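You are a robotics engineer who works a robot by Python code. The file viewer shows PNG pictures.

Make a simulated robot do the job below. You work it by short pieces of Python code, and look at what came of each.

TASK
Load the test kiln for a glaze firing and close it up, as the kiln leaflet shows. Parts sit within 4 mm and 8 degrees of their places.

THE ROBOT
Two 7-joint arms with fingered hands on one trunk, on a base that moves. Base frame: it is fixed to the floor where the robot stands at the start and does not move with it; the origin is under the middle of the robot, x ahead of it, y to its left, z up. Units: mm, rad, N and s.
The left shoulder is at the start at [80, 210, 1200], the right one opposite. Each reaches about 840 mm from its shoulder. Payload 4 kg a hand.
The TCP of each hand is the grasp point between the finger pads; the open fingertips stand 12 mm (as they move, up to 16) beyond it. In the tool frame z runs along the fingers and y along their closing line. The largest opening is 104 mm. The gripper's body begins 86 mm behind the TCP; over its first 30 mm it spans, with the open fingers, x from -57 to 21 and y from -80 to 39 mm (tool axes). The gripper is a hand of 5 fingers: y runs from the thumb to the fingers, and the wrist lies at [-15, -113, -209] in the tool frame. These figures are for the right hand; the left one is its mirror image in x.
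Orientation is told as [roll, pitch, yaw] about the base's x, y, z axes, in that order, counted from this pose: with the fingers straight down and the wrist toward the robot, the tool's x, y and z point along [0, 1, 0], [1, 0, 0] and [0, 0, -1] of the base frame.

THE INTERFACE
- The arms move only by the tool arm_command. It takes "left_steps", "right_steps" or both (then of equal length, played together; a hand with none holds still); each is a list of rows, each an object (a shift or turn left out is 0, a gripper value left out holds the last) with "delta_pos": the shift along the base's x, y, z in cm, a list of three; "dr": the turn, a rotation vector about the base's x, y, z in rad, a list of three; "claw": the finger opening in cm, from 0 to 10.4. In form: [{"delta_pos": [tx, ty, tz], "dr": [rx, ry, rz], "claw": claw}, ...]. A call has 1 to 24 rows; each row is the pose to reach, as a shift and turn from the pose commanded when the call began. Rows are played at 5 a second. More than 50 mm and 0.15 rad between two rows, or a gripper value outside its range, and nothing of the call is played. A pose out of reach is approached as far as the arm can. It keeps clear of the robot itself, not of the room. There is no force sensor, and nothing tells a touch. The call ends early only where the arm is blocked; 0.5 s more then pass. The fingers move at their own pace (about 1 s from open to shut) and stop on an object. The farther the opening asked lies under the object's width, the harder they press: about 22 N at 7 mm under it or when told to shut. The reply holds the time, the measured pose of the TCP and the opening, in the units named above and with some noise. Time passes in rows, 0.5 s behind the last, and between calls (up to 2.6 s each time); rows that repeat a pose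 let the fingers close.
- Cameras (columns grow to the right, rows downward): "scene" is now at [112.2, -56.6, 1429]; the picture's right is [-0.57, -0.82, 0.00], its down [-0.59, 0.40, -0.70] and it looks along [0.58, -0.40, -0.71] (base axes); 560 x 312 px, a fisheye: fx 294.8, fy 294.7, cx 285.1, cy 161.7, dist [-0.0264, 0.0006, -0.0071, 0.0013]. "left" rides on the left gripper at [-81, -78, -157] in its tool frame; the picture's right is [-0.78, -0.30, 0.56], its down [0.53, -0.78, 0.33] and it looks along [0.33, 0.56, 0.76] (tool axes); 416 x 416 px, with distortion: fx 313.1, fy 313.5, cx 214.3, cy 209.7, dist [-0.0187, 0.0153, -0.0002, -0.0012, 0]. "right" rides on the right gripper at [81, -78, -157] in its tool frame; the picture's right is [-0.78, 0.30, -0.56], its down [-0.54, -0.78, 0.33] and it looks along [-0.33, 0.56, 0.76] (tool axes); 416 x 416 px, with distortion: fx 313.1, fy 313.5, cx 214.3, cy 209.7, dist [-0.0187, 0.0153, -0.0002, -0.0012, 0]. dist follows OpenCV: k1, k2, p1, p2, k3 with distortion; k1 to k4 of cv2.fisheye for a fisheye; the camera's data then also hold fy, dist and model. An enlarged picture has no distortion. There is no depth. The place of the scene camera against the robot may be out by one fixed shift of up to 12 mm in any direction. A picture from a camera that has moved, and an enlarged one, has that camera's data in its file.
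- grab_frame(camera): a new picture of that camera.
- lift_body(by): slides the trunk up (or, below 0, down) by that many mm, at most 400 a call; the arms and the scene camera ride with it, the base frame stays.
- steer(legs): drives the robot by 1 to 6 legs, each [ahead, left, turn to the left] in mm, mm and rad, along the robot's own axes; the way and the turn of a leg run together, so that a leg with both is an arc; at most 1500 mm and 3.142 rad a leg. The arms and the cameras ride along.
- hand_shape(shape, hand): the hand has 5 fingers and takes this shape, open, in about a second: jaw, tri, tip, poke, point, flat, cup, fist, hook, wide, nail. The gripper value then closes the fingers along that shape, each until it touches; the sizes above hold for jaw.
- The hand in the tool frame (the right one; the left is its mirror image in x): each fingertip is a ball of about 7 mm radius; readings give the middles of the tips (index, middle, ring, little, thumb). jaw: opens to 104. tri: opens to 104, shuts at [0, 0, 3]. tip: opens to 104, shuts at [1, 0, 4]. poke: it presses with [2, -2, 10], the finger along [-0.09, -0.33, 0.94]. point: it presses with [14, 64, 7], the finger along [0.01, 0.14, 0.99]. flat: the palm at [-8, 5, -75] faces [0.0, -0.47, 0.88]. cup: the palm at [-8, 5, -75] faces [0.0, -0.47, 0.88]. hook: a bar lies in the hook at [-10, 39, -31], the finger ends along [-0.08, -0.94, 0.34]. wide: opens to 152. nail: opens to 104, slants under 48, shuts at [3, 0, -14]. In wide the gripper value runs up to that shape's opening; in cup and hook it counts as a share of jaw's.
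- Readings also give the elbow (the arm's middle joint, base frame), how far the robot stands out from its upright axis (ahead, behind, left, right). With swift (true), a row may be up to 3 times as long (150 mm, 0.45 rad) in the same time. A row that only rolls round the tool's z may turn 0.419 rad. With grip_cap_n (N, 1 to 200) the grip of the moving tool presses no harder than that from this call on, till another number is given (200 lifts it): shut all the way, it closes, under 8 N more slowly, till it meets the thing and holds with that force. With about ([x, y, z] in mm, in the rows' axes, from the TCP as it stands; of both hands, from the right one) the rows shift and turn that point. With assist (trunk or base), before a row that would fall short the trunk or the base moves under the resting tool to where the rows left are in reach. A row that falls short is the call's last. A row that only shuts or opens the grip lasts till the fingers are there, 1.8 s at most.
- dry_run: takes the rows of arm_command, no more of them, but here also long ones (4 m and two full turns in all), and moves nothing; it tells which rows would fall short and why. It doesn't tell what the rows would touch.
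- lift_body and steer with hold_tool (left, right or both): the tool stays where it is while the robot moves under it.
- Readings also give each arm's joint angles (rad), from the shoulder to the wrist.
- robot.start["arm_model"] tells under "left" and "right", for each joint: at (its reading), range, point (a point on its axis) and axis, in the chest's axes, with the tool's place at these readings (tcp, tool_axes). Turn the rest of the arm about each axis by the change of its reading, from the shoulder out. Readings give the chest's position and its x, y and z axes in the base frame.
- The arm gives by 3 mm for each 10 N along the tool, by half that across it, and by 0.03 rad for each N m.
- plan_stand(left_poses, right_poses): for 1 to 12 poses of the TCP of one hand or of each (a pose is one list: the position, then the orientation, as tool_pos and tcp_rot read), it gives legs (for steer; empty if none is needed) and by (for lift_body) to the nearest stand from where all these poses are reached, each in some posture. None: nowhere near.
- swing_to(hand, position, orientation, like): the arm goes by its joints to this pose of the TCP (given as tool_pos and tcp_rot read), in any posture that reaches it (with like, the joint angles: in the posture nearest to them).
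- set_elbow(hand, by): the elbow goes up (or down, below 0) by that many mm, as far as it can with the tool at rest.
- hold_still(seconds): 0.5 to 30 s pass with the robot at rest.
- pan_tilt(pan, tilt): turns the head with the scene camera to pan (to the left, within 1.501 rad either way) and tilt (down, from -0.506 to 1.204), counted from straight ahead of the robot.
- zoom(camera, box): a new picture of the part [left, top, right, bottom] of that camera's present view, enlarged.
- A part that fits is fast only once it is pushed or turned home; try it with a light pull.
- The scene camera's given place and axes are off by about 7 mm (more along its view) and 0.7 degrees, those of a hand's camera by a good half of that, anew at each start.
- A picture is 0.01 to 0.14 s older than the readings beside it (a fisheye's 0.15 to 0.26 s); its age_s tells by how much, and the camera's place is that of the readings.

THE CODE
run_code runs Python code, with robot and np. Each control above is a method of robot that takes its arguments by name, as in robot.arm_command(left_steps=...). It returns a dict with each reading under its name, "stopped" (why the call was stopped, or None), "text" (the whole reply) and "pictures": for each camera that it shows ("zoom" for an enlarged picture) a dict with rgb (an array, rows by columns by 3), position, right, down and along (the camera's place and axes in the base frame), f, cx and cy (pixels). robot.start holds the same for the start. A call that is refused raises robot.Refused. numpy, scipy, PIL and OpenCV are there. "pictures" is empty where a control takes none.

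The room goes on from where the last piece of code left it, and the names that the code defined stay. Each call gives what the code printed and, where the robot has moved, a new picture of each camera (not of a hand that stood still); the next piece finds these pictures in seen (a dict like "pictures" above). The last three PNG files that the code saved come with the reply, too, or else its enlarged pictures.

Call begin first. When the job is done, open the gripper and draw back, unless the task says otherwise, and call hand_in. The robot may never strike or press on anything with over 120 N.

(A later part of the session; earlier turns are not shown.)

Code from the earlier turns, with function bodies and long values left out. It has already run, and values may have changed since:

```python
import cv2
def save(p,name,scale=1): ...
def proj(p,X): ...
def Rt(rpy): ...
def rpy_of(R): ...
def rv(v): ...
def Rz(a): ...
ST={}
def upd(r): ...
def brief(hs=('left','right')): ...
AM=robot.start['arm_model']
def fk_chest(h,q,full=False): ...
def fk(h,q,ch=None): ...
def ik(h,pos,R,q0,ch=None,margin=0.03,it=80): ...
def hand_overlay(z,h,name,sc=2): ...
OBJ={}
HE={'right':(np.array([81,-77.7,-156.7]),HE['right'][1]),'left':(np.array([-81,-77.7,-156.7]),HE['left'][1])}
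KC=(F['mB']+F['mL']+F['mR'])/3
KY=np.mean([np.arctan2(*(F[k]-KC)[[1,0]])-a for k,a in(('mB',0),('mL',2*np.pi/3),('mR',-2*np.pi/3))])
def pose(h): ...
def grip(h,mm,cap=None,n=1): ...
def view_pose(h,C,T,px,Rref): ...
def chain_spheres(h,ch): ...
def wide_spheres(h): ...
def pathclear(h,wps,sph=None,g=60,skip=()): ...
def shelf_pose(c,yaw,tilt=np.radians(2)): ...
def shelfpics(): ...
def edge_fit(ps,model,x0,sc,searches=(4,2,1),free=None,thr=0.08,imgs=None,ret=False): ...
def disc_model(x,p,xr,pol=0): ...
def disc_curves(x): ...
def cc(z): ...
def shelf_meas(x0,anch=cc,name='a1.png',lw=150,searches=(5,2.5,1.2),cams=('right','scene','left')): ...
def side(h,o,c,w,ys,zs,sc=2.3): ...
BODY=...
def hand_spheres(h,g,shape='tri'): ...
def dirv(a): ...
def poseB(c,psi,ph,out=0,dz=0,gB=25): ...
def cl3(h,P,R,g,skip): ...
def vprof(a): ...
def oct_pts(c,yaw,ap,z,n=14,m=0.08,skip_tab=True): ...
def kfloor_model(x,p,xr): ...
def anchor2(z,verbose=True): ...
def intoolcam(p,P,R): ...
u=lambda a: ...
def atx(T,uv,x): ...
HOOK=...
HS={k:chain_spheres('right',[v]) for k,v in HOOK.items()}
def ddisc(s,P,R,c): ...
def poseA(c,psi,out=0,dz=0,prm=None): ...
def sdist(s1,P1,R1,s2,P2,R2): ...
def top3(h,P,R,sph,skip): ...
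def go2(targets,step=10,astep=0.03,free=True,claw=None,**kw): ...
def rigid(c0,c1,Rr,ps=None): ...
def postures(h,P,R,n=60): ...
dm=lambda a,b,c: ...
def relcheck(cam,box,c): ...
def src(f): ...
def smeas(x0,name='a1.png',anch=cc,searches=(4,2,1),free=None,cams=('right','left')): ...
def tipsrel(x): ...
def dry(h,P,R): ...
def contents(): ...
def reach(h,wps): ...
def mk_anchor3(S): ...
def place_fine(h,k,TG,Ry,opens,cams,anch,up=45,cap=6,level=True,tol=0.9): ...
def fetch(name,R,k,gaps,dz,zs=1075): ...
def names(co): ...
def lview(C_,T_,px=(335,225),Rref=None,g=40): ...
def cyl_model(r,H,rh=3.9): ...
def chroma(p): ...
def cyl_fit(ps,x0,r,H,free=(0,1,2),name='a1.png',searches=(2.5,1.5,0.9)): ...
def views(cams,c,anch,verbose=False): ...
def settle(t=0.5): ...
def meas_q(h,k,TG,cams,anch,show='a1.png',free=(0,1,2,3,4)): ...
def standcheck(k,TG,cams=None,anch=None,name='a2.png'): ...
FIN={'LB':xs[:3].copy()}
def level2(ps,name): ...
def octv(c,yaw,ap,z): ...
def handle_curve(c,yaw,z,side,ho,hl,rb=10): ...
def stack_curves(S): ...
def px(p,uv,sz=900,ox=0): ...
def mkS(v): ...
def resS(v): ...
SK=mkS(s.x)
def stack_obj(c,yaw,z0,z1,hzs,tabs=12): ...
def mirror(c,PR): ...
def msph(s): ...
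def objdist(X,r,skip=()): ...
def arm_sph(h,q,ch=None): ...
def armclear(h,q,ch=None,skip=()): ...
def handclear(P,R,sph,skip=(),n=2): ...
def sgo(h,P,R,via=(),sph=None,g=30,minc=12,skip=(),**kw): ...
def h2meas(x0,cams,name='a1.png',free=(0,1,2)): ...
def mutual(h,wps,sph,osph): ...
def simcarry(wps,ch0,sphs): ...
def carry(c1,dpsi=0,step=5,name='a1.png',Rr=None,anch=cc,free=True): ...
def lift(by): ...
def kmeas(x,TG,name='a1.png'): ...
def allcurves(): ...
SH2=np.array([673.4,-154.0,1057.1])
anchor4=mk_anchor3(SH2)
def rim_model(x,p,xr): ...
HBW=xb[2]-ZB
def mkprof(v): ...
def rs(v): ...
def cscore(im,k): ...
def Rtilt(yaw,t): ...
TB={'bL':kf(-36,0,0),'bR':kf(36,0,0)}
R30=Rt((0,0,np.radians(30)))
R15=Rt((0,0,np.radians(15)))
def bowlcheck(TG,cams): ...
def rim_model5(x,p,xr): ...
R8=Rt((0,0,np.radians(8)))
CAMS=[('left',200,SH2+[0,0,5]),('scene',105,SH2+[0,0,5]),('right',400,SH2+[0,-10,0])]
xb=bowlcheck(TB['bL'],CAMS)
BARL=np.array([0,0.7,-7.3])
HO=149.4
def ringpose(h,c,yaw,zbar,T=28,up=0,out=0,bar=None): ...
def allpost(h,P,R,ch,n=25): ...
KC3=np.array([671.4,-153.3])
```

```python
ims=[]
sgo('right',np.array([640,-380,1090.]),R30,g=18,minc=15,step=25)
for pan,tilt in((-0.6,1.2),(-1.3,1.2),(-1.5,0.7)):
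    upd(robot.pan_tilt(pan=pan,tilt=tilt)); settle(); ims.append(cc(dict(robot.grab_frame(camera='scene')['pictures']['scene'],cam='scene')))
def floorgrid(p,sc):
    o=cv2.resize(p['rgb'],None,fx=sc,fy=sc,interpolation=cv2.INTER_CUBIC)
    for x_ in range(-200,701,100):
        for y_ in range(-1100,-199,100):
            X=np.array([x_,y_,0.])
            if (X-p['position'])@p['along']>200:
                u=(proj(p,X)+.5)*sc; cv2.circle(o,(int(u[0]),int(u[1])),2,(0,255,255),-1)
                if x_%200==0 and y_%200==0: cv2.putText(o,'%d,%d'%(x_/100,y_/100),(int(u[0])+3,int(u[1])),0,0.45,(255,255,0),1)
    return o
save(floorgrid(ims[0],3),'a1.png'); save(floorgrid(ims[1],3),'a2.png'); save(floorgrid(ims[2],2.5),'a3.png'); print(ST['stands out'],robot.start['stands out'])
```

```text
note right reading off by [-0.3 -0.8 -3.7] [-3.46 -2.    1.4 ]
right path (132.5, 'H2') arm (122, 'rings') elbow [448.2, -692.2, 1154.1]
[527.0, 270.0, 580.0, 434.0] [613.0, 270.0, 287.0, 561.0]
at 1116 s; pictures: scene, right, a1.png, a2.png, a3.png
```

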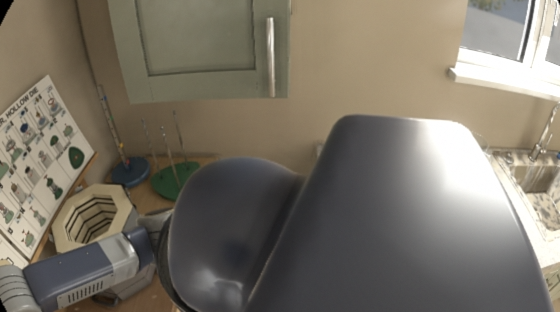

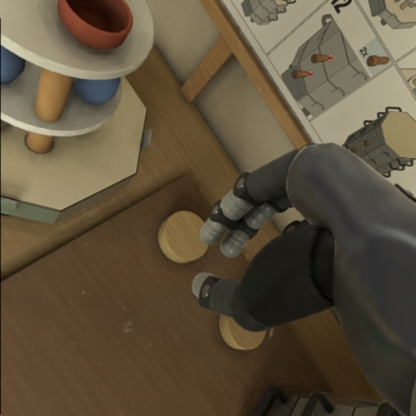

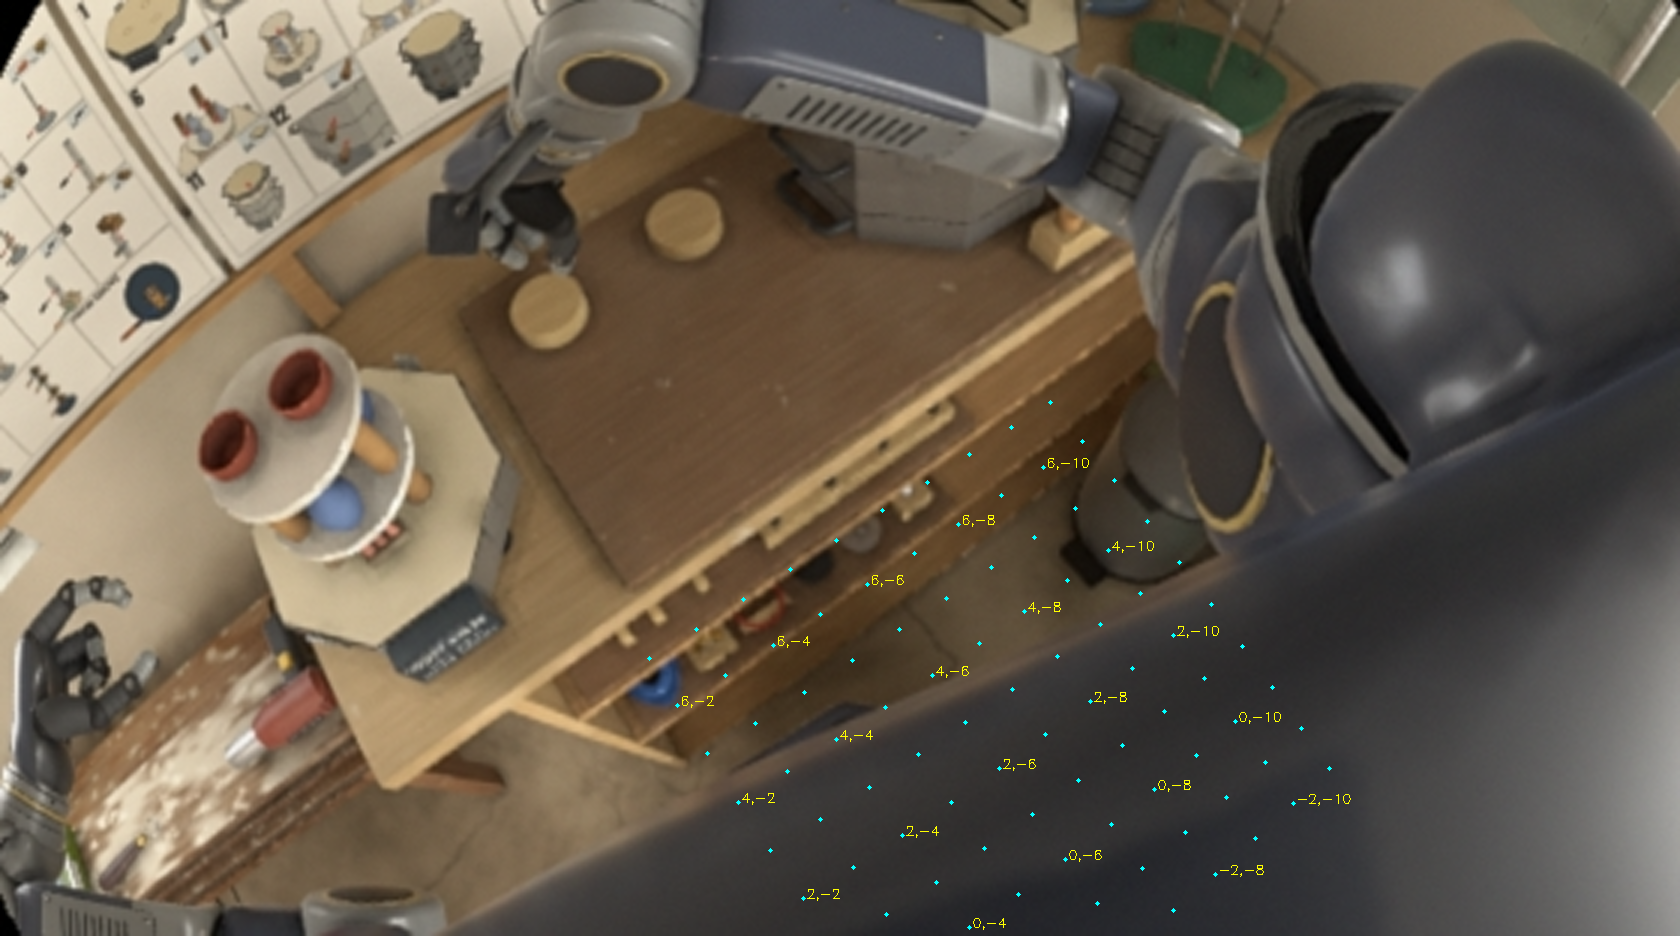

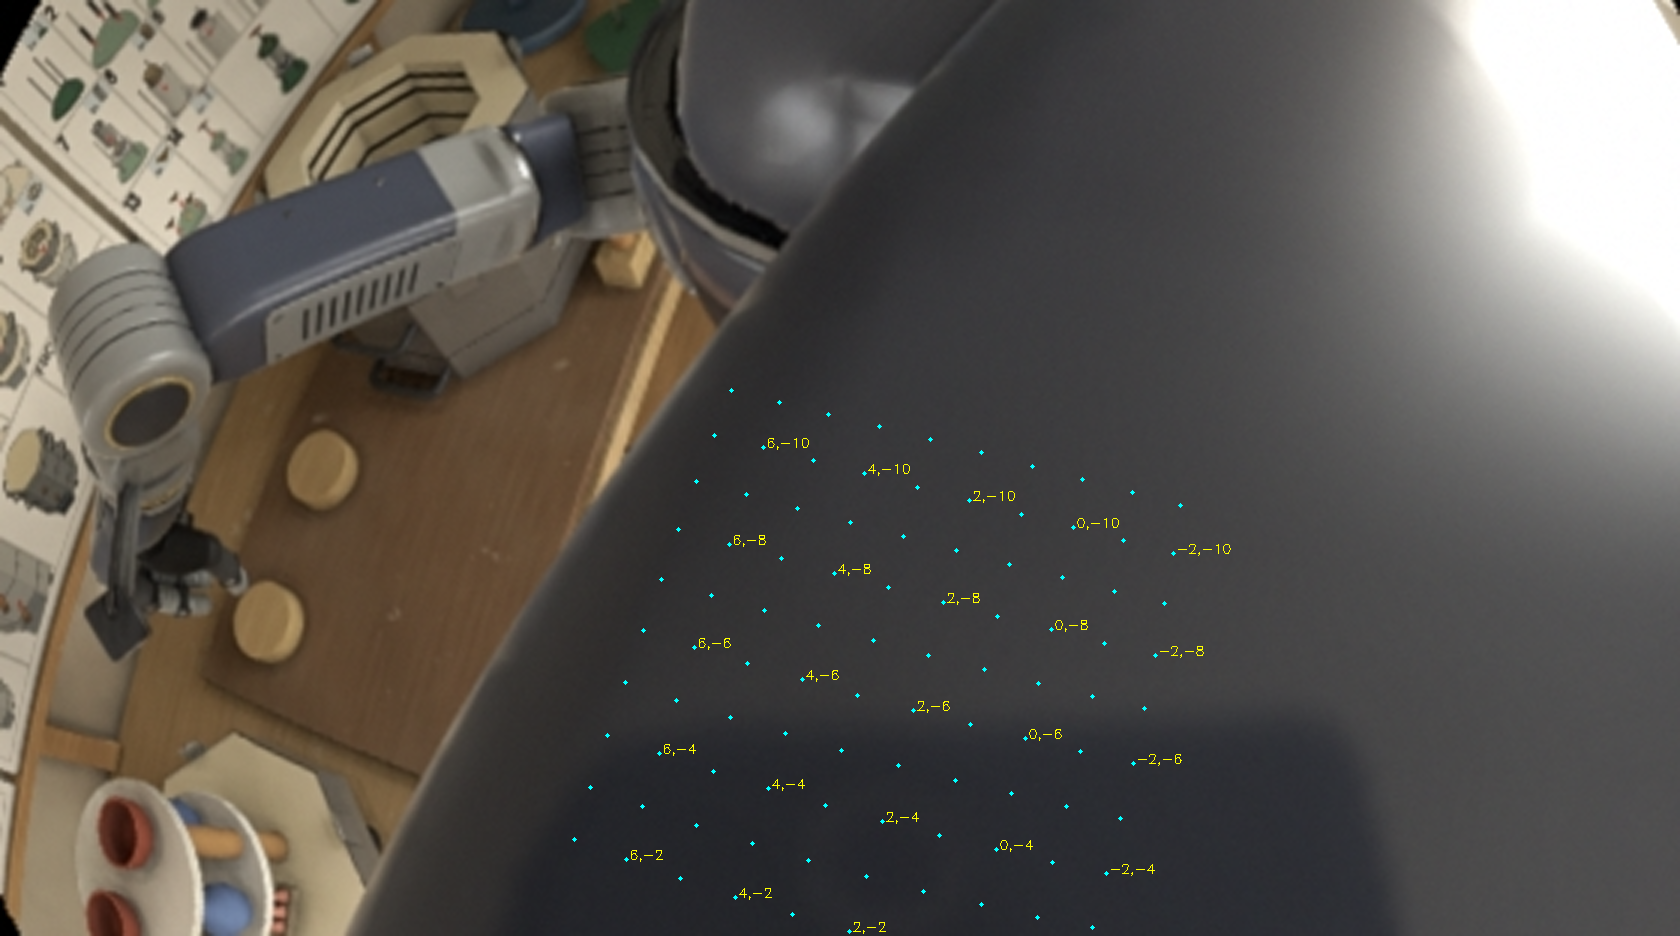

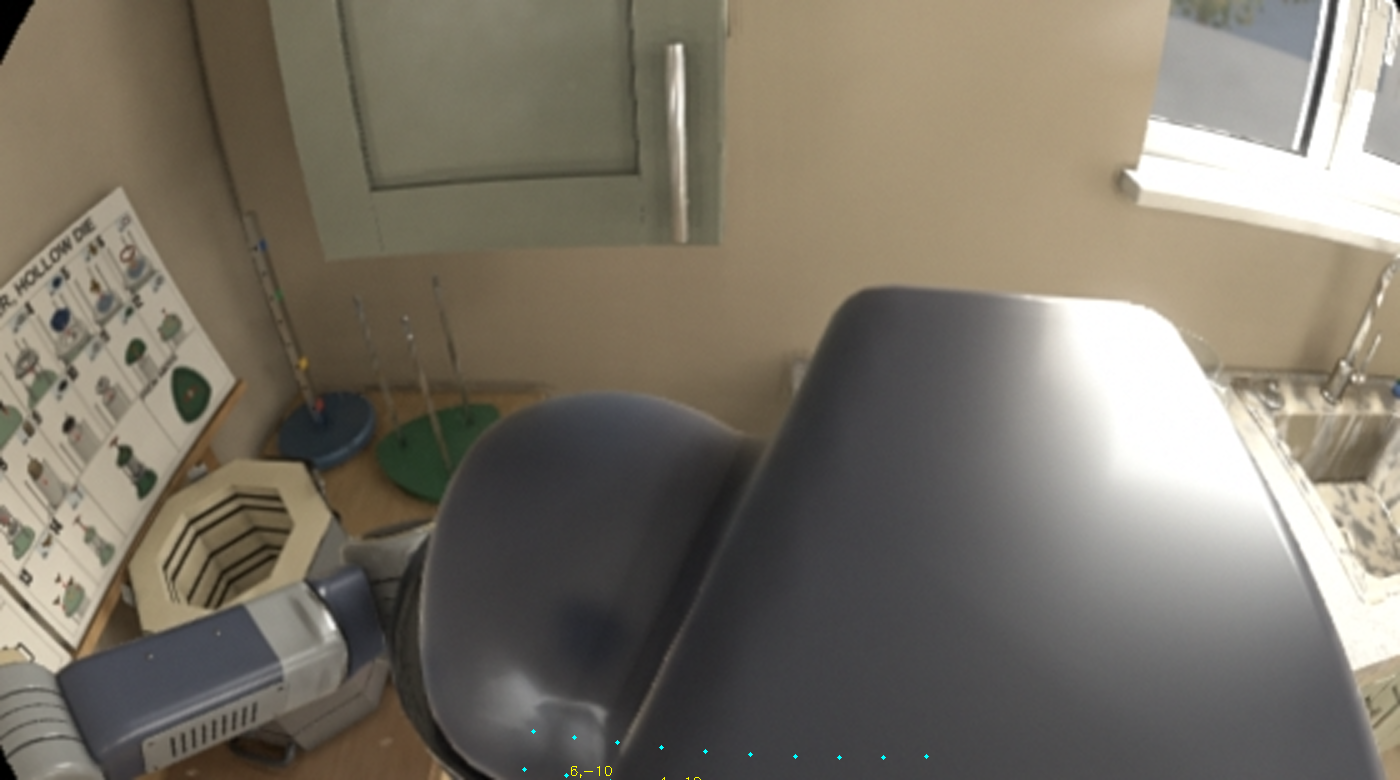

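```python
upd(robot.pan_tilt(pan=-0.25,tilt=0.95))
cands=[]
for Rref in (Rt((0,0.5,0.9)),Rt((0,0.6,0.3)),Rt((0,0.4,1.4))):
    Pv,Rv=view_pose('right',np.array([500,-640,1130.]),np.array([250,-620,0.]),(130,150),Rref); ok=reach('right',[(np.array([560,-520,1060.]),R30),(Pv,Rv)]); pc=pathclear('right',[(np.array([560,-520,1060.]),R30),(Pv,Rv)],g=18)
    print(Pv,rpy_of(Rv),ok,pc,'wrist',Pv+Rv@[-15,-113,-209]); cands.append((Pv,Rv))
```

```text
[ 503.63 -708.32  949.8 ] [0.28 0.74 1.08] True (9.1, 'rings') wrist [ 589.62 -698.62 1171.58]
[ 456.15 -719.78  960.1 ] [0.15 0.83 0.4 ] True (35.5, 'rings') wrist [ 543.39 -733.24 1181.19]
[ 532.61 -678.26  943.92] [0.3  0.63 1.6 ] True (13.3, 'rings') wrist [ 607.52 -652.63 1168.43]
at 1118 s; pictures: scene
```

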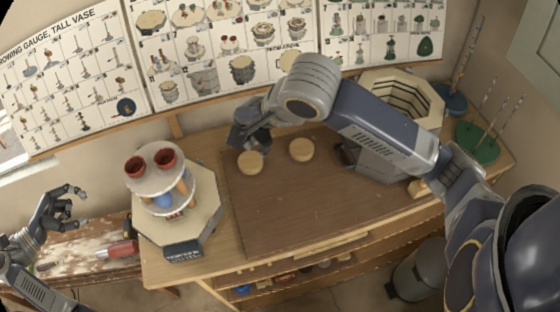

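```python
Pv,Rv=view_pose('right',np.array([470,-620,1170.]),np.array([250,-620,0.]),(130,150),Rt((0,0.6,0.3)))
sgo('right',Pv,Rv,via=[(np.array([560,-520,1060.]),R30)],g=18,minc=30,step=25,astep=0.08); settle()
p=cc(dict(robot.grab_frame(camera='right')['pictures']['right'],cam='right')); save(floorgrid(p,2.6),'a1.png'); brief(('right',)); PFL=p
```

```text
right path (60.4, 'rings') arm (84, 'cabinet') elbow [229.5, -825.4, 1223.4]
right [430.9, -701.3, 1001.3] [0.11, 0.806, 0.371] gap 17.3 q [1.564, 1.216, -1.702, 1.871, 1.278, -1.717, 0.038] elb [229.5, -825.4, 1223.4]
t 1122.7 base [171.9, -332.8, -0.004] chest [171.8, -331.8, 1325.0] stopped None
at 1123 s; pictures: scene, right, a1.png
```

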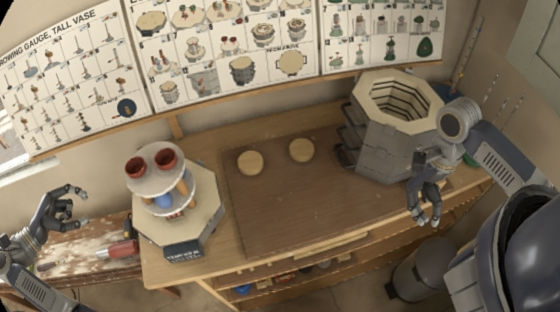

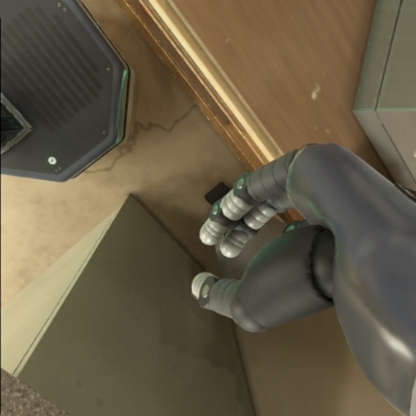

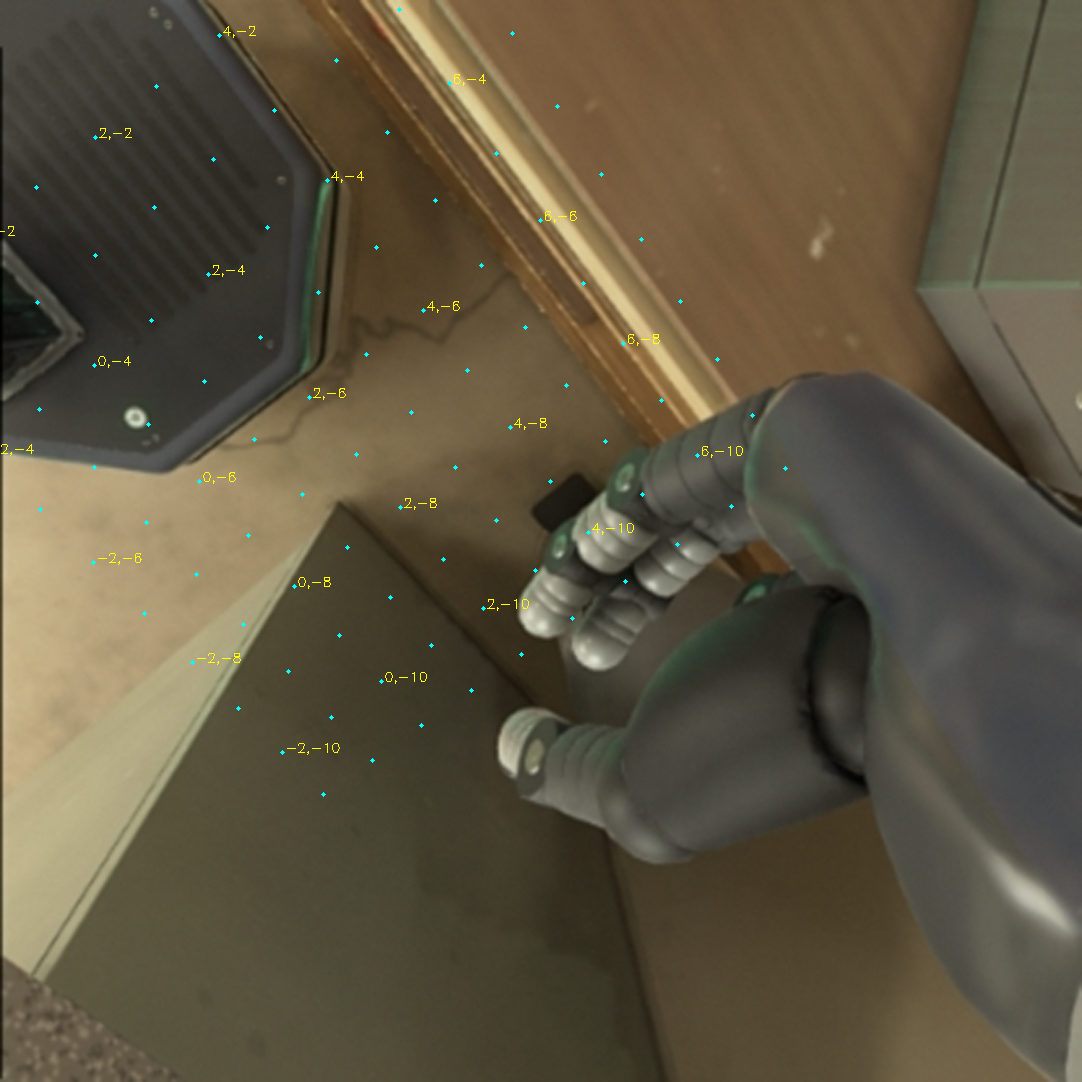

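```python
OBJ['counter']=[(140-200,-745-200,285,0,960)]
sgo('right',np.array([520,-530,1090.]),Rt((0,-0.1,0.2)),via=[(np.array([500,-600,1060.]),Rt((0,0.35,0.3)))],g=18,minc=30,step=25,astep=0.08)
brief(('right',))
Pl,Rl=pose('left'); RLn=Rt((0,-0.35,-0.3))
via=[(np.array([590,10,1160.]),Rl),(np.array([610,-150,1165.]),Rt((-0.3,-0.45,-0.3)))]
print(mutual('left',via+[(np.array([600,-290,1160.]),RLn)],hand_spheres('left',40),hand_spheres('right',18)))
sgo('left',np.array([600,-290,1160.]),RLn,via=via,g=40,minc=30,step=25,astep=0.08); brief()
```

```text
right path (63.1, 'rings') arm (136, 'cabinet') elbow [238.8, -794.1, 1157.1]
right [523.2, -528.9, 1089.6] [0.004, -0.097, 0.196] gap 17.3 q [1.545, 0.977, -1.667, 2.503, 0.667, -1.388, 0.642] elb [238.8, -794.1, 1157.1]
t 1125.7 base [171.9, -332.8, -0.004] chest [171.3, -333.8, 1324.2] stopped None
89
left path (79.9, 'bL') arm (159, 'kiln') elbow [362.1, -114.7, 1045.6]
left [601.6, -289.0, 1158.5] [0.004, -0.352, -0.3] gap 40.5 q [-0.003, 0.445, -0.548, 2.299, -0.051, -1.717, 0.293] elb [362.1, -114.7, 1045.6]
right [522.4, -531.0, 1089.1] [0.005, -0.096, 0.198] gap 17.3 q [1.543, 0.979, -1.662, 2.503, 0.672, -1.389, 0.642] elb [236.1, -794.7, 1157.8]
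t 1130.9 base [171.9, -332.8, -0.004] chest [171.9, -333.5, 1323.4] stopped None
at 1131 s; pictures: scene, right, left
```

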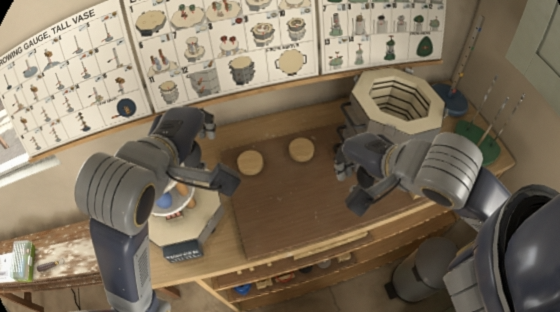

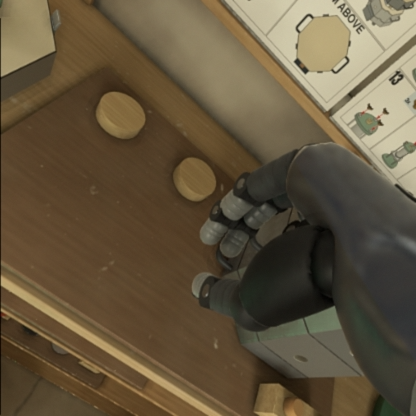

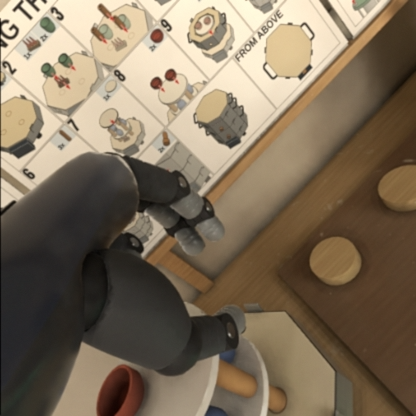

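```python
CHF=(np.array([250,-455,1350.]),np.eye(3)); QG={}
def hang(h,P,R,ch,n=40,mm=0.25):
    L=[(fk(h,q,ch)[2][3],q,m) for m,q in allpost(h,P,R,ch,n) if m>mm and q[1]>0]; return sorted(L,key=lambda a:a[0][2])
for h in('left','right'):
    P,R=ringpose(h,SK['c'],SK['yaw'],SK['hz'][2]); L=hang(h,P,R,CHF,80)
    for el,q,m in L[:6]: print(h,el.round(0),q.round(2),m,armclear(h,q,CHF))
    QG[h]=L[0][1]
    for nm,c_,z_ in(('mid',np.array([680,-450.]),1155),('kilnhi',KC3,1155),('kilnlo',KC3,975)):
        q,e=ik(h,*ringpose(h,c_,SK['yaw'],z_),QG[h],CHF); print('   ',nm,q.round(2),round(e),fk(h,q,CHF)[2][3].round(0),armclear(h,q,CHF))
```

```text
left [ 429. -506. 1245.] [-1.14  1.24  1.12  0.79 -1.16 -1.71  2.07] 0.3 (135, 'leaflet')
left [ 600. -337. 1266.] [-0.4   1.3  -1.29  0.79 -2.01  1.72 -0.36] 0.29 (135, 'leaflet')
left [ 423. -517. 1273.] [-1.17  1.32  1.35  0.79 -1.38 -1.63  2.04] 0.38 (135, 'leaflet')
left [ 422. -519. 1279.] [-1.17  1.34  1.39  0.79 -1.42 -1.61  2.04] 0.4 (135, 'leaflet')
left [ 422. -521. 1284.] [-1.17  1.36  1.43  0.79  1.68  1.59 -1.1 ] 0.41 (135, 'leaflet')
left [ 422. -522. 1289.] [-1.18  1.37  1.46  0.79  1.65  1.58 -1.11] 0.43 (135, 'leaflet')
    mid [-1.    1.22  1.13  1.82 -1.44 -1.97  0.9 ] 0 [ 464. -487. 1239.] (194, 'leaflet')
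    kilnhi [-0.05  1.25  1.08  1.57 -1.26 -1.88  0.27] 0 [ 607. -274. 1246.] (123, 'bR')
    kilnlo [-0.1   0.82  1.22  1.46 -0.85 -1.61  0.48] 0 [ 539. -284. 1141.] (65, 'bL')
right [ 570. -667. 1175.] [ 0.08  0.98  0.9   1.2  -0.83 -1.73  0.54] 0.28 (39, 'cabinet')
right [ 571. -667. 1175.] [ 0.08  0.98  0.9   1.2   2.31  1.73 -2.6 ] 0.28 (39, 'cabinet')
right [ 432. -906. 1209.] [ 1.1   1.1  -1.15  1.2   0.82 -1.73  1.43] 0.27 (12, 'cabinet')
right [ 601. -635. 1230.] [-0.03  1.17  1.27  1.2  -1.15 -1.55  0.42] 0.46 (39, 'cabinet')
right [ 603. -632. 1237.] [-0.04  1.2   1.31  1.2   1.95  1.52 -2.73] 0.27 (39, 'cabinet')
right [ 607. -630. 1246.] [-0.05  1.23  1.36  1.2  -1.23 -1.49  0.4 ] 0.51 (39, 'cabinet')
    mid [-0.95  1.22  1.11  1.74 -1.39 -1.96  0.82] 0 [ 474. -426. 1239.] (192, 'leaflet')
    kilnhi [-1.27  1.38  1.06  1.05 -1.29 -1.94  1.8 ] 0 [ 396. -378. 1283.] (183, 'leaflet')
    kilnlo [-1.2   0.97  0.9   0.93 -0.84 -1.71  2.01] 0 [ 401. -434. 1170.] (101, 'bR')
at 1131 s; pictures: none, as the robot has not moved
```

```python
import os
print(sorted(os.listdir('/workdir/runs/start0'))[-60:])
print(SK,HO,BARL)
print({k:np.round(np.array(v),0).tolist() if len(v)<3 else len(v) for k,v in OBJ.items()})
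brief()
r=robot.grab_frame(camera='scene')
from PIL import Image
Image.fromarray(r['pictures']['scene']['rgb']).resize((1120,624),Image.LANCZOS).save('now.png')
```

```text
['.link', '.mark', '.new', '.shown', 'a1.png', 'a2.png', 'a3.png', 'b1.png', 'now.json', 'pics', 'printed.txt']
{'c': array([ 730.71, -760.56]), 'yaw': np.float64(0.06795075034205375), 'zl': np.float64(902.3493232598083), 'z1': np.float64(986.1878835390679), 'z2': np.float64(1070.9015511963094), 'zb': 860.5, 'ai': 80, 'ho': np.float64(149.40433043733736), 'hl': np.float64(39.74245867973332), 'hz': [np.float64(882.5221927796497), np.float64(958.8886607188352), np.float64(1042.4581237173927)]} 149.4 [ 0.   0.7 -7.3]
{'p1': [[566.0, -800.0, 11.0, 861.0, 909.0]], 'p2': [[571.0, -862.0, 11.0, 861.0, 909.0]], 'H1': [[672.0, -154.0, 72.0, 968.0, 976.0]], 'rings': 189, 'block': 234, 'kiln': [[670.0, -153.0, 128.0, 850.0, 919.0]], 'pack': 8, 'cL': [[691.0, -113.0, 21.0, 919.0, 958.0]], 'cR': [[696.0, -191.0, 21.0, 919.0, 958.0]], 'SB': [[725.0, -150.0, 11.0, 919.0, 967.0]], 'SL': [[642.0, -109.0, 11.0, 919.0, 967.0]], 'SR': [[648.0, -201.0, 11.0, 919.0, 967.0]], 'vL': 3, 'vR': 3, 'vF': 3, 'LB': [[725.0, -150.0, 11.0, 976.0, 1048.0]], 'LL': [[642.0, -110.0, 11.0, 976.0, 1048.0]], 'LR': [[647.0, -201.0, 11.0, 976.0, 1048.0]], 'stand1': [[768.0, -368.0, 36.0, 860.0, 885.0]], 'stand2': [[777.0, -518.0, 37.0, 860.0, 885.0]], 'H2': [[673.0, -154.0, 72.0, 1049.0, 1057.0]], 'bL': [[670.0, -117.0, 25.0, 1057.0, 1081.0]], 'bR': [[674.0, -189.0, 25.0, 1057.0, 1081.0]], 'counter': [[-60, -945, 285, 0, 960]]}
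left [601.6, -289.0, 1158.5] [0.004, -0.352, -0.3] gap 40.5 q [-0.003, 0.445, -0.548, 2.299, -0.051, -1.717, 0.293] elb [362.1, -114.7, 1045.6]
right [522.4, -531.0, 1089.1] [0.005, -0.096, 0.198] gap 17.3 q [1.543, 0.979, -1.662, 2.503, 0.672, -1.389, 0.642] elb [236.1, -794.7, 1157.8]
t 1130.9 base [171.9, -332.8, -0.004] chest [171.9, -333.5, 1323.4] stopped None
at 1131 s; pictures: now.png
```

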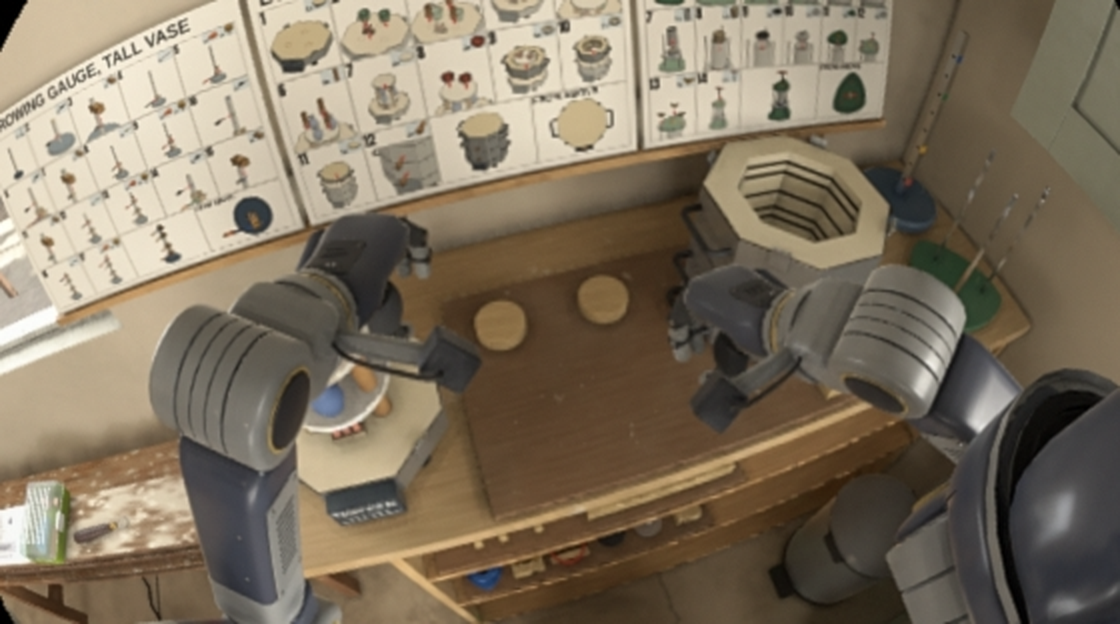

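```python
print(BODY)
zs=[robot.zoom(camera='scene',box=b)['pictures']['zoom'] for b in ([240,5,320,65],[145,55,235,115],[220,40,320,100])]
for i,z in enumerate(zs): save(z,f'a{i+1}.png',1.6)
```

```text
[[(6, 22, -88, 15), (6, 0, -105, 18), (0.1999999999999993, -25, -122, 24)], [(-18, 22, -88, 15), (-18, 0, -105, 18), (-16.6, -25, -122, 24)], [(-42, 22, -88, 15), (-42, 0, -105, 18), (-33.4, -25, -122, 24)], [(-15, -30, -126, 28), (-15, -52, -145, 37), (-15, -80, -180, 41), (-15, -113, -209, 58)], [(85, -84, -166, 28), (30, -85, -175, 16)]]
at 1131 s; pictures: a1.png, a2.png, a3.png
```

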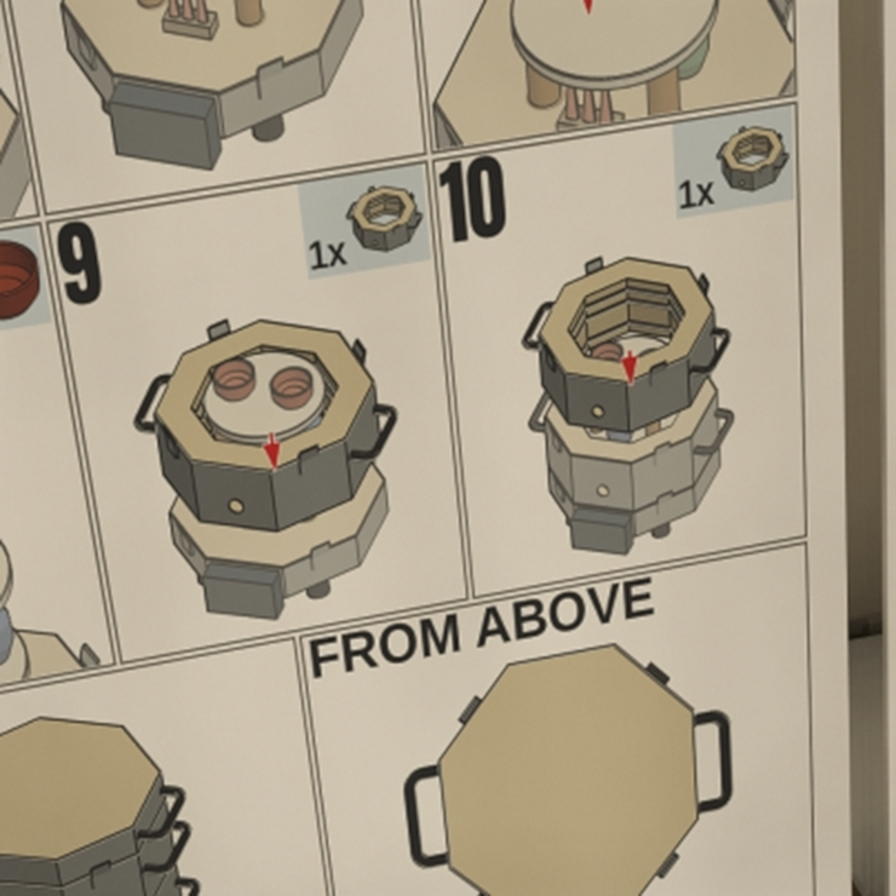

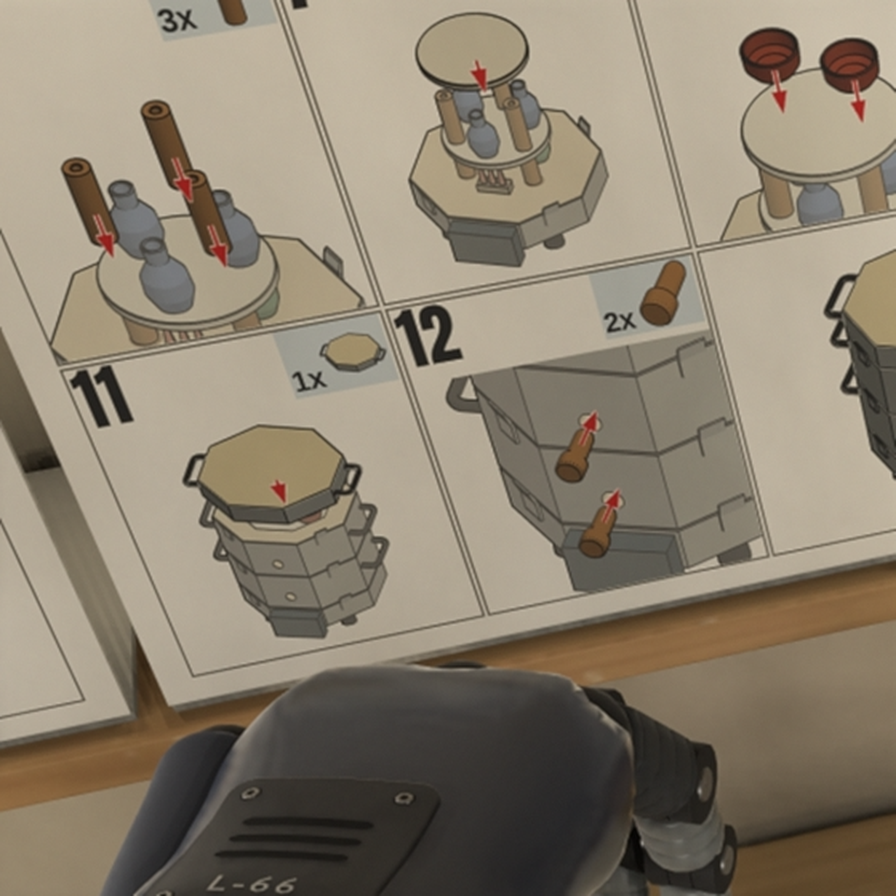

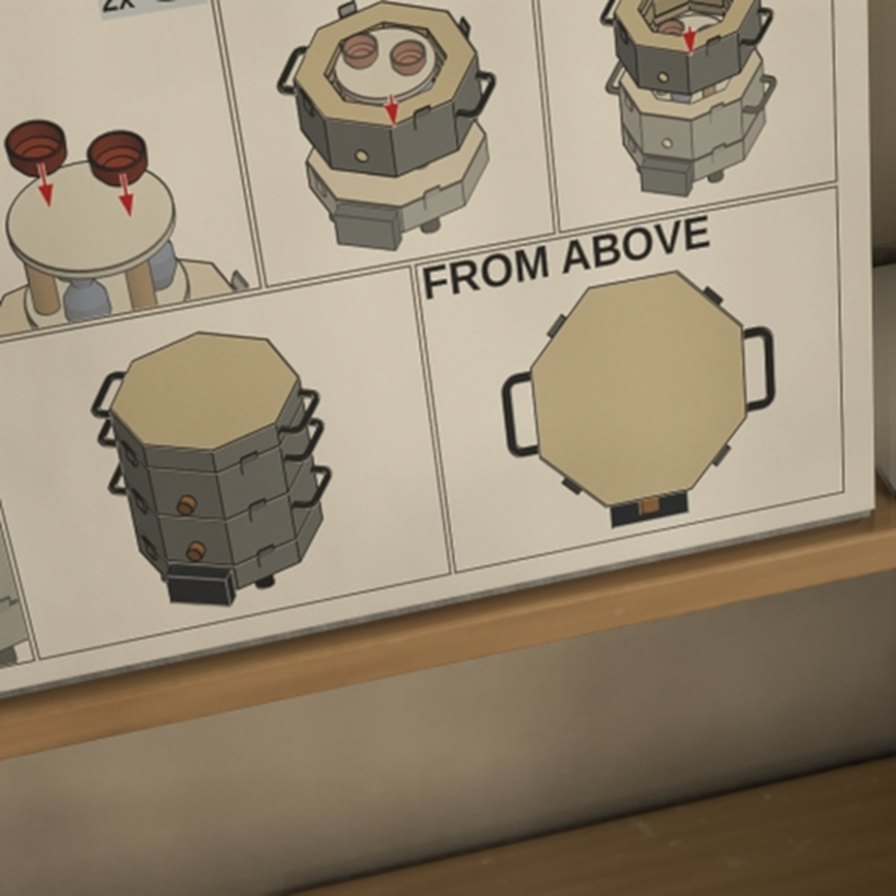

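```python
print(robot.start['text'][:2500])
print(AM['left']['range'],AM['right']['range'])
print(ST['text'][:1800])
for h in('left','right'):
    print(h,fk(h,np.array(ST[h+'_joint angles']))[2].round(0))
```

```text
t: 0.0
left_tool_pos: [535.2, -103.2, 1108.1]
left_tcp_rot: [0.001, 0.002, 0.0]
left_finger_gap: 103.6
left_shape: jaw
left_fingertips: [[-6.3, 58.8, 3.2], [11.3, 58.8, 3.9], [27.2, 59.7, 0.8], [43.6, 57.3, -19.3], [0.4, -59.1, 1.7]]
left_joint angles: [-0.265, 1.403, -0.815, 1.234, 0.429, -1.897, 0.963]
left_elbow: [364.9, 148.2, 1137.8]
right_tool_pos: [404.1, -434.2, 1215.0]
right_tcp_rot: [0.002, 0.002, 0.002]
right_finger_gap: 103.4
right_shape: jaw
right_fingertips: [[5.7, 58.2, 3.0], [-11.6, 58.1, 3.7], [-28.4, 59.3, -0.3], [-42.7, 57.3, -18.9], [-0.8, -59.1, 2.4]]
right_joint angles: [1.279, 1.497, -0.489, 1.609, 1.33, -2.014, 0.12]
right_elbow: [158.0, -495.9, 1159.7]
trunk travel left (down, up): [-575.0, 265.0]
robot x, y, heading: [1.5, -0.7, 0.004]
stands out: [613.0, 270.0, 287.0, 561.0]
chest position: [2.6, -2.3, 1199.9]
chest axes: [[1.0, 0.0, -0.0026], [0.0, 1.0, 0.0018], [0.0026, -0.0018, 1.0]]
head pan, tilt: [-0.604, 0.789]
[[-1.8675, 1.8675], [-1.15192, 2.16421], [-2.56563, 2.56563], [0.03491, 2.56563], [-2.86234, 2.86234], [-2.00713, 2.00713], [-3.00197, 3.00197]] [[-1.8675, 1.8675], [-1.15192, 2.16421], [-2.56563, 2.56563], [0.03491, 2.56563], [-2.86234, 2.86234], [-2.00713, 2.00713], [-3.00197, 3.00197]]
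t: 1130.9
left_tool_pos: [601.6, -289.0, 1158.5]
left_tcp_rot: [0.004, -0.352, -0.3]
left_finger_gap: 40.5
left_shape: tri
left_fingertips: [[-8.8, 27.0, 4.0], [8.1, 27.0, 4.3], [24.5, -7.2, -55.0], [35.4, -8.6, -62.4], [-0.1, -27.4, 3.3]]
left_joint angles: [-0.003, 0.445, -0.548, 2.299, -0.051, -1.717, 0.293]
left_elbow: [362.1, -114.7, 1045.6]
right_tool_pos: [522.4, -531.0, 1089.1]
right_tcp_rot: [0.005, -0.096, 0.198]
right_finger_gap: 17.3
right_shape: tri
right_fingertips: [[9.4, 14.7, 4.2], [-7.7, 16.3, 4.1], [-24.9, -7.0, -56.3], [-36.5, -8.1, -61.2], [0.3, -16.9, 3.1]]
right_joint angles: [1.543, 0.979, -1.662, 2.503, 0.672, -1.389, 0.642]
right_elbow: [236.1, -794.7, 1157.8]
left joints allow a turn about the tool's z of: [4.189, -3.316]
trunk travel left (down, up): [-699.0, 141.0]
robot x, y, heading: [171.9, -332.8, -0.004]
stands out: [484.0, 270.0, 289.0, 537.0]
chest position: [171.9, -333.5, 1323.4]
chest axes: [[1.0, -0.0008, -0.0016], [0.0008, 1.0, 0.0008], [0.0016, -0.0008, 1.0]]
head pan, tilt: [-0.25, 0.949]
left [[ 249. -121. 1393.]
 [ 249. -121. 1323.]
 [ 288. -122. 1242.]
 [ 363. -112. 1045.]
 [ 374. -142. 1138.]
 [ 432. -221. 1316.]
 [ 489. -239. 1279.]]
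right [[ 249. -541. 1394.]
 [ 249. -541. 1324.]
 [ 251. -616. 1274.]
 [ 236. -792. 1158.]
 [ 275. -715. 1205.]
 [ 392. -570. 1287.]
 [ 438. -560. 1235.]]
at 1131 s; pictures: none, as the robot has not moved
```

```python
def marg(h,q):
    rg=np.array(AM[h]['range']); return float(np.min(np.minimum(q-rg[:,0],rg[:,1]-q)))
def jac(h,q):
    P,T,pts,axs=fk_chest(h,q,True); return np.r_[np.cross(axs,P-pts).T,200*axs.T]
def sweep(h,P,R,q0,ch,n=40,ds=0.08):
    q,e=ik(h,P,R,q0,ch)
    if e>1: return []
    out=[q]
    for sg in(1,-1):
        qq=q.copy(); last=None; L=[]
        for i in range(n):
            v=np.linalg.svd(jac(h,qq))[2][-1]
            if last is None: v=v*sg*np.sign(v[2])
            elif v@last<0: v=-v
            last=v; q2,e=ik(h,P,R,qq+ds*v,ch)
            if e>1 or np.linalg.norm(q2-qq)<ds*0.4 or marg(h,q2)<0.035: break
            qq=q2; L.append(qq)
        out=out+L if sg>0 else L[::-1]+out
    return out
def chs(x,y,z,th=0): return np.array([x,y,z],float),Rz(th)
CS=SK['c']; KCc=np.array(KC[:2])
qs={'left':np.array([-1.14,1.24,1.12,0.79,-1.16,-1.71,2.07]),'right':np.array([0.08,0.98,0.9,1.2,-0.83,-1.73,0.54])}
def report(h,c,zb,ch,T=28,seeds=None):
    P,R=ringpose(h,c,KY,zb,T)
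    L=allpost(h,P,R,ch,14); seen_=[]
    for m,q in L:
        if any(np.abs(q-s).max()<0.2 for s in seen_): continue
        sw=sweep(h,P,R,q,ch); seen_+=sw
        if not sw: continue
        ms=[marg(h,s) for s in sw]; i=int(np.argmax(ms))
        print('   ',h,'n',len(sw),'best',round(ms[i],2),sw[i].round(2),'elb',fk(h,sw[i],ch)[2][3].round(0),armclear(h,sw[i],ch),'| ends j3',sw[0][2].round(2),sw[-1][2].round(2))
for nm,c,zb,cz in(('pick',CS,1042,1350),('up',CS,1155,1463),('mid',(690,-450),1155,1463),('over',KCc,1155,1463),('down',KCc,975,1283)):
    print(nm)
    for h in('left','right'): report(h,c,zb,chs(250,-455,cz))
```

```text
pick
    left n 44 best 0.61 [-1.15  1.55  1.91  0.78  1.2   1.4  -1.08] elb [ 432. -525. 1352.] (134, 'leaflet') | ends j3 0.25 2.52
    left n 71 best 0.61 [-1.15  1.55  1.89  0.78 -1.93 -1.4   2.06] elb [ 431. -525. 1350.] (134, 'leaflet') | ends j3 -1.22 2.51
    left n 41 best 0.25 [-0.48  1.68 -2.28  0.78  2.12 -1.33  2.75] elb [ 597. -367. 1397.] (134, 'leaflet') | ends j3 -2.54 -0.43
    right n 47 best 0.34 [ 0.01  1.07  1.08  1.2   2.15  1.65 -2.66] elb [ 586. -649. 1198.] (38, 'cabinet') | ends j3 0.28 2.52
    right n 40 best 0.64 [ 1.14  1.52 -1.79  1.2  -1.7   1.35 -1.53] elb [ 434. -944. 1340.] (-41, 'cabinet') | ends j3 -2.5 -0.61
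    right n 77 best 0.71 [-0.06  1.45  1.69  1.2  -1.56 -1.27  0.36] elb [ 623. -625. 1318.] (38, 'cabinet') | ends j3 -1.33 2.5
    right n 41 best 0.63 [ 1.15  1.5  -1.76  1.2   1.41 -1.37  1.61] elb [ 433. -944. 1334.] (-41, 'cabinet') | ends j3 -2.51 -0.58
up
    left n 44 best 0.61 [-1.15  1.55  1.91  0.78  1.2   1.4  -1.08] elb [ 432. -525. 1465.] (163, 'leaflet') | ends j3 0.25 2.52
    left n 71 best 0.61 [-1.15  1.55  1.89  0.78 -1.93 -1.4   2.06] elb [ 431. -525. 1463.] (163, 'leaflet') | ends j3 -1.22 2.51
    left n 41 best 0.25 [-0.48  1.68 -2.28  0.78  2.12 -1.33  2.75] elb [ 597. -367. 1510.] (163, 'leaflet') | ends j3 -2.54 -0.43
    right n 47 best 0.34 [ 0.01  1.07  1.08  1.2   2.15  1.65 -2.66] elb [ 586. -649. 1311.] (38, 'cabinet') | ends j3 0.28 2.52
    right n 40 best 0.64 [ 1.14  1.52 -1.79  1.2  -1.7   1.35 -1.53] elb [ 434. -944. 1453.] (-41, 'cabinet') | ends j3 -2.5 -0.61
    right n 77 best 0.71 [-0.06  1.45  1.69  1.2  -1.56 -1.27  0.36] elb [ 623. -625. 1431.] (38, 'cabinet') | ends j3 -1.33 2.5
    right n 41 best 0.63 [ 1.15  1.5  -1.76  1.2   1.41 -1.37  1.61] elb [ 433. -944. 1447.] (-41, 'cabinet') | ends j3 -2.51 -0.58
mid
    left n 38 best 0.69 [-1.07  1.48  1.78  1.75  1.57  1.29 -2.18] elb [ 454. -514. 1439.] (183, 'leaflet') | ends j3 1.12 2.52
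    left n 37 best 0.69 [-1.07  1.45  1.76  1.75 -1.55 -1.32  0.96] elb [ 453. -514. 1433.] (183, 'leaflet') | ends j3 1.14 2.5
    left n 31 best 0.32 [ 0.71  1.33 -1.66  1.75  1.25 -1.68  2.68] elb [ 535.  -37. 1392.] (183, 'leaflet') | ends j3 -2.52 -1.37
    right n 39 best 0.69 [-1.03  1.48  1.77  1.68  1.56  1.28 -2.27] elb [ 464. -396. 1439.] (184, 'leaflet') | ends j3 1.04 2.53
    right n 39 best 0.69 [-1.04  1.45  1.74  1.68 -1.55 -1.31  0.87] elb [ 462. -396. 1430.] (183, 'leaflet') | ends j3 1.0 2.5
    right n 32 best 0.44 [ 0.65  1.46 -1.75  1.68  1.36 -1.53  2.56] elb [ 552. -860. 1435.] (43, 'cabinet') | ends j3 -2.53 -1.3
over
    left n 45 best 0.26 [-0.08  0.96  1.17  1.54  2.17  1.73 -2.74] elb [ 566. -281. 1284.] (173, 'bR') | ends j3 0.61 2.52
    left n 45 best 0.71 [-0.15  1.42  1.69  1.54 -1.46 -1.3   0.24] elb [ 617. -308. 1420.] (183, 'leaflet') | ends j3 0.62 2.53
    left n 36 best 0.51 [ 1.35  1.64 -1.93  1.54 -1.65  1.26 -1.3 ] elb [ 373.   53. 1491.] (183, 'leaflet') | ends j3 -2.49 -1.0
    left n 37 best 0.51 [ 1.36  1.63 -1.91  1.54  1.48 -1.28  1.84] elb [ 371.   54. 1486.] (183, 'leaflet') | ends j3 -2.52 -0.98
    right n 41 best 0.56 [-1.3   1.6   1.95  1.02  1.19  1.31 -1.27] elb [ 388. -369. 1480.] (183, 'leaflet') | ends j3 0.52 2.52
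    right n 41 best 0.56 [-1.31  1.59  1.92  1.02 -1.92 -1.33  1.87] elb [ 387. -369. 1475.] (183, 'leaflet') | ends j3 0.49 2.5
    right n 37 best 0.23 [-0.45  1.76 -2.31  1.02  2.12 -1.24  2.77] elb [ 596. -550. 1535.] (183, 'leaflet') | ends j3 -2.5 -0.71
down
    left n 45 best 0.26 [-0.08  0.96  1.17  1.54  2.17  1.73 -2.74] elb [ 566. -281. 1104.] (32, 'H2') | ends j3 0.61 2.52
    left n 45 best 0.71 [-0.15  1.42  1.69  1.54 -1.46 -1.3   0.24] elb [ 617. -308. 1240.] (86, 'bL') | ends j3 0.62 2.53
    left n 36 best 0.51 [ 1.35  1.64 -1.93  1.54 -1.65  1.26 -1.3 ] elb [ 373.   53. 1311.] (101, 'bL') | ends j3 -2.49 -1.0
    left n 37 best 0.51 [ 1.36  1.63 -1.91  1.54  1.48 -1.28  1.84] elb [ 371.   54. 1306.] (101, 'bL') | ends j3 -2.52 -0.98
    right n 41 best 0.56 [-1.3   1.6   1.95  1.02  1.19  1.31 -1.27] elb [ 388. -369. 1300.] (101, 'bR') | ends j3 0.52 2.52
    right n 41 best 0.56 [-1.31  1.59  1.92  1.02 -1.92 -1.33  1.87] elb [ 387. -369. 1295.] (101, 'bR') | ends j3 0.49 2.5
    right n 37 best 0.23 [-0.45  1.76 -2.31  1.02  2.12 -1.24  2.77] elb [ 596. -550. 1355.] (101, 'bR') | ends j3 -2.5 -0.71
at 1131 s; pictures: none, as the robot has not moved
```

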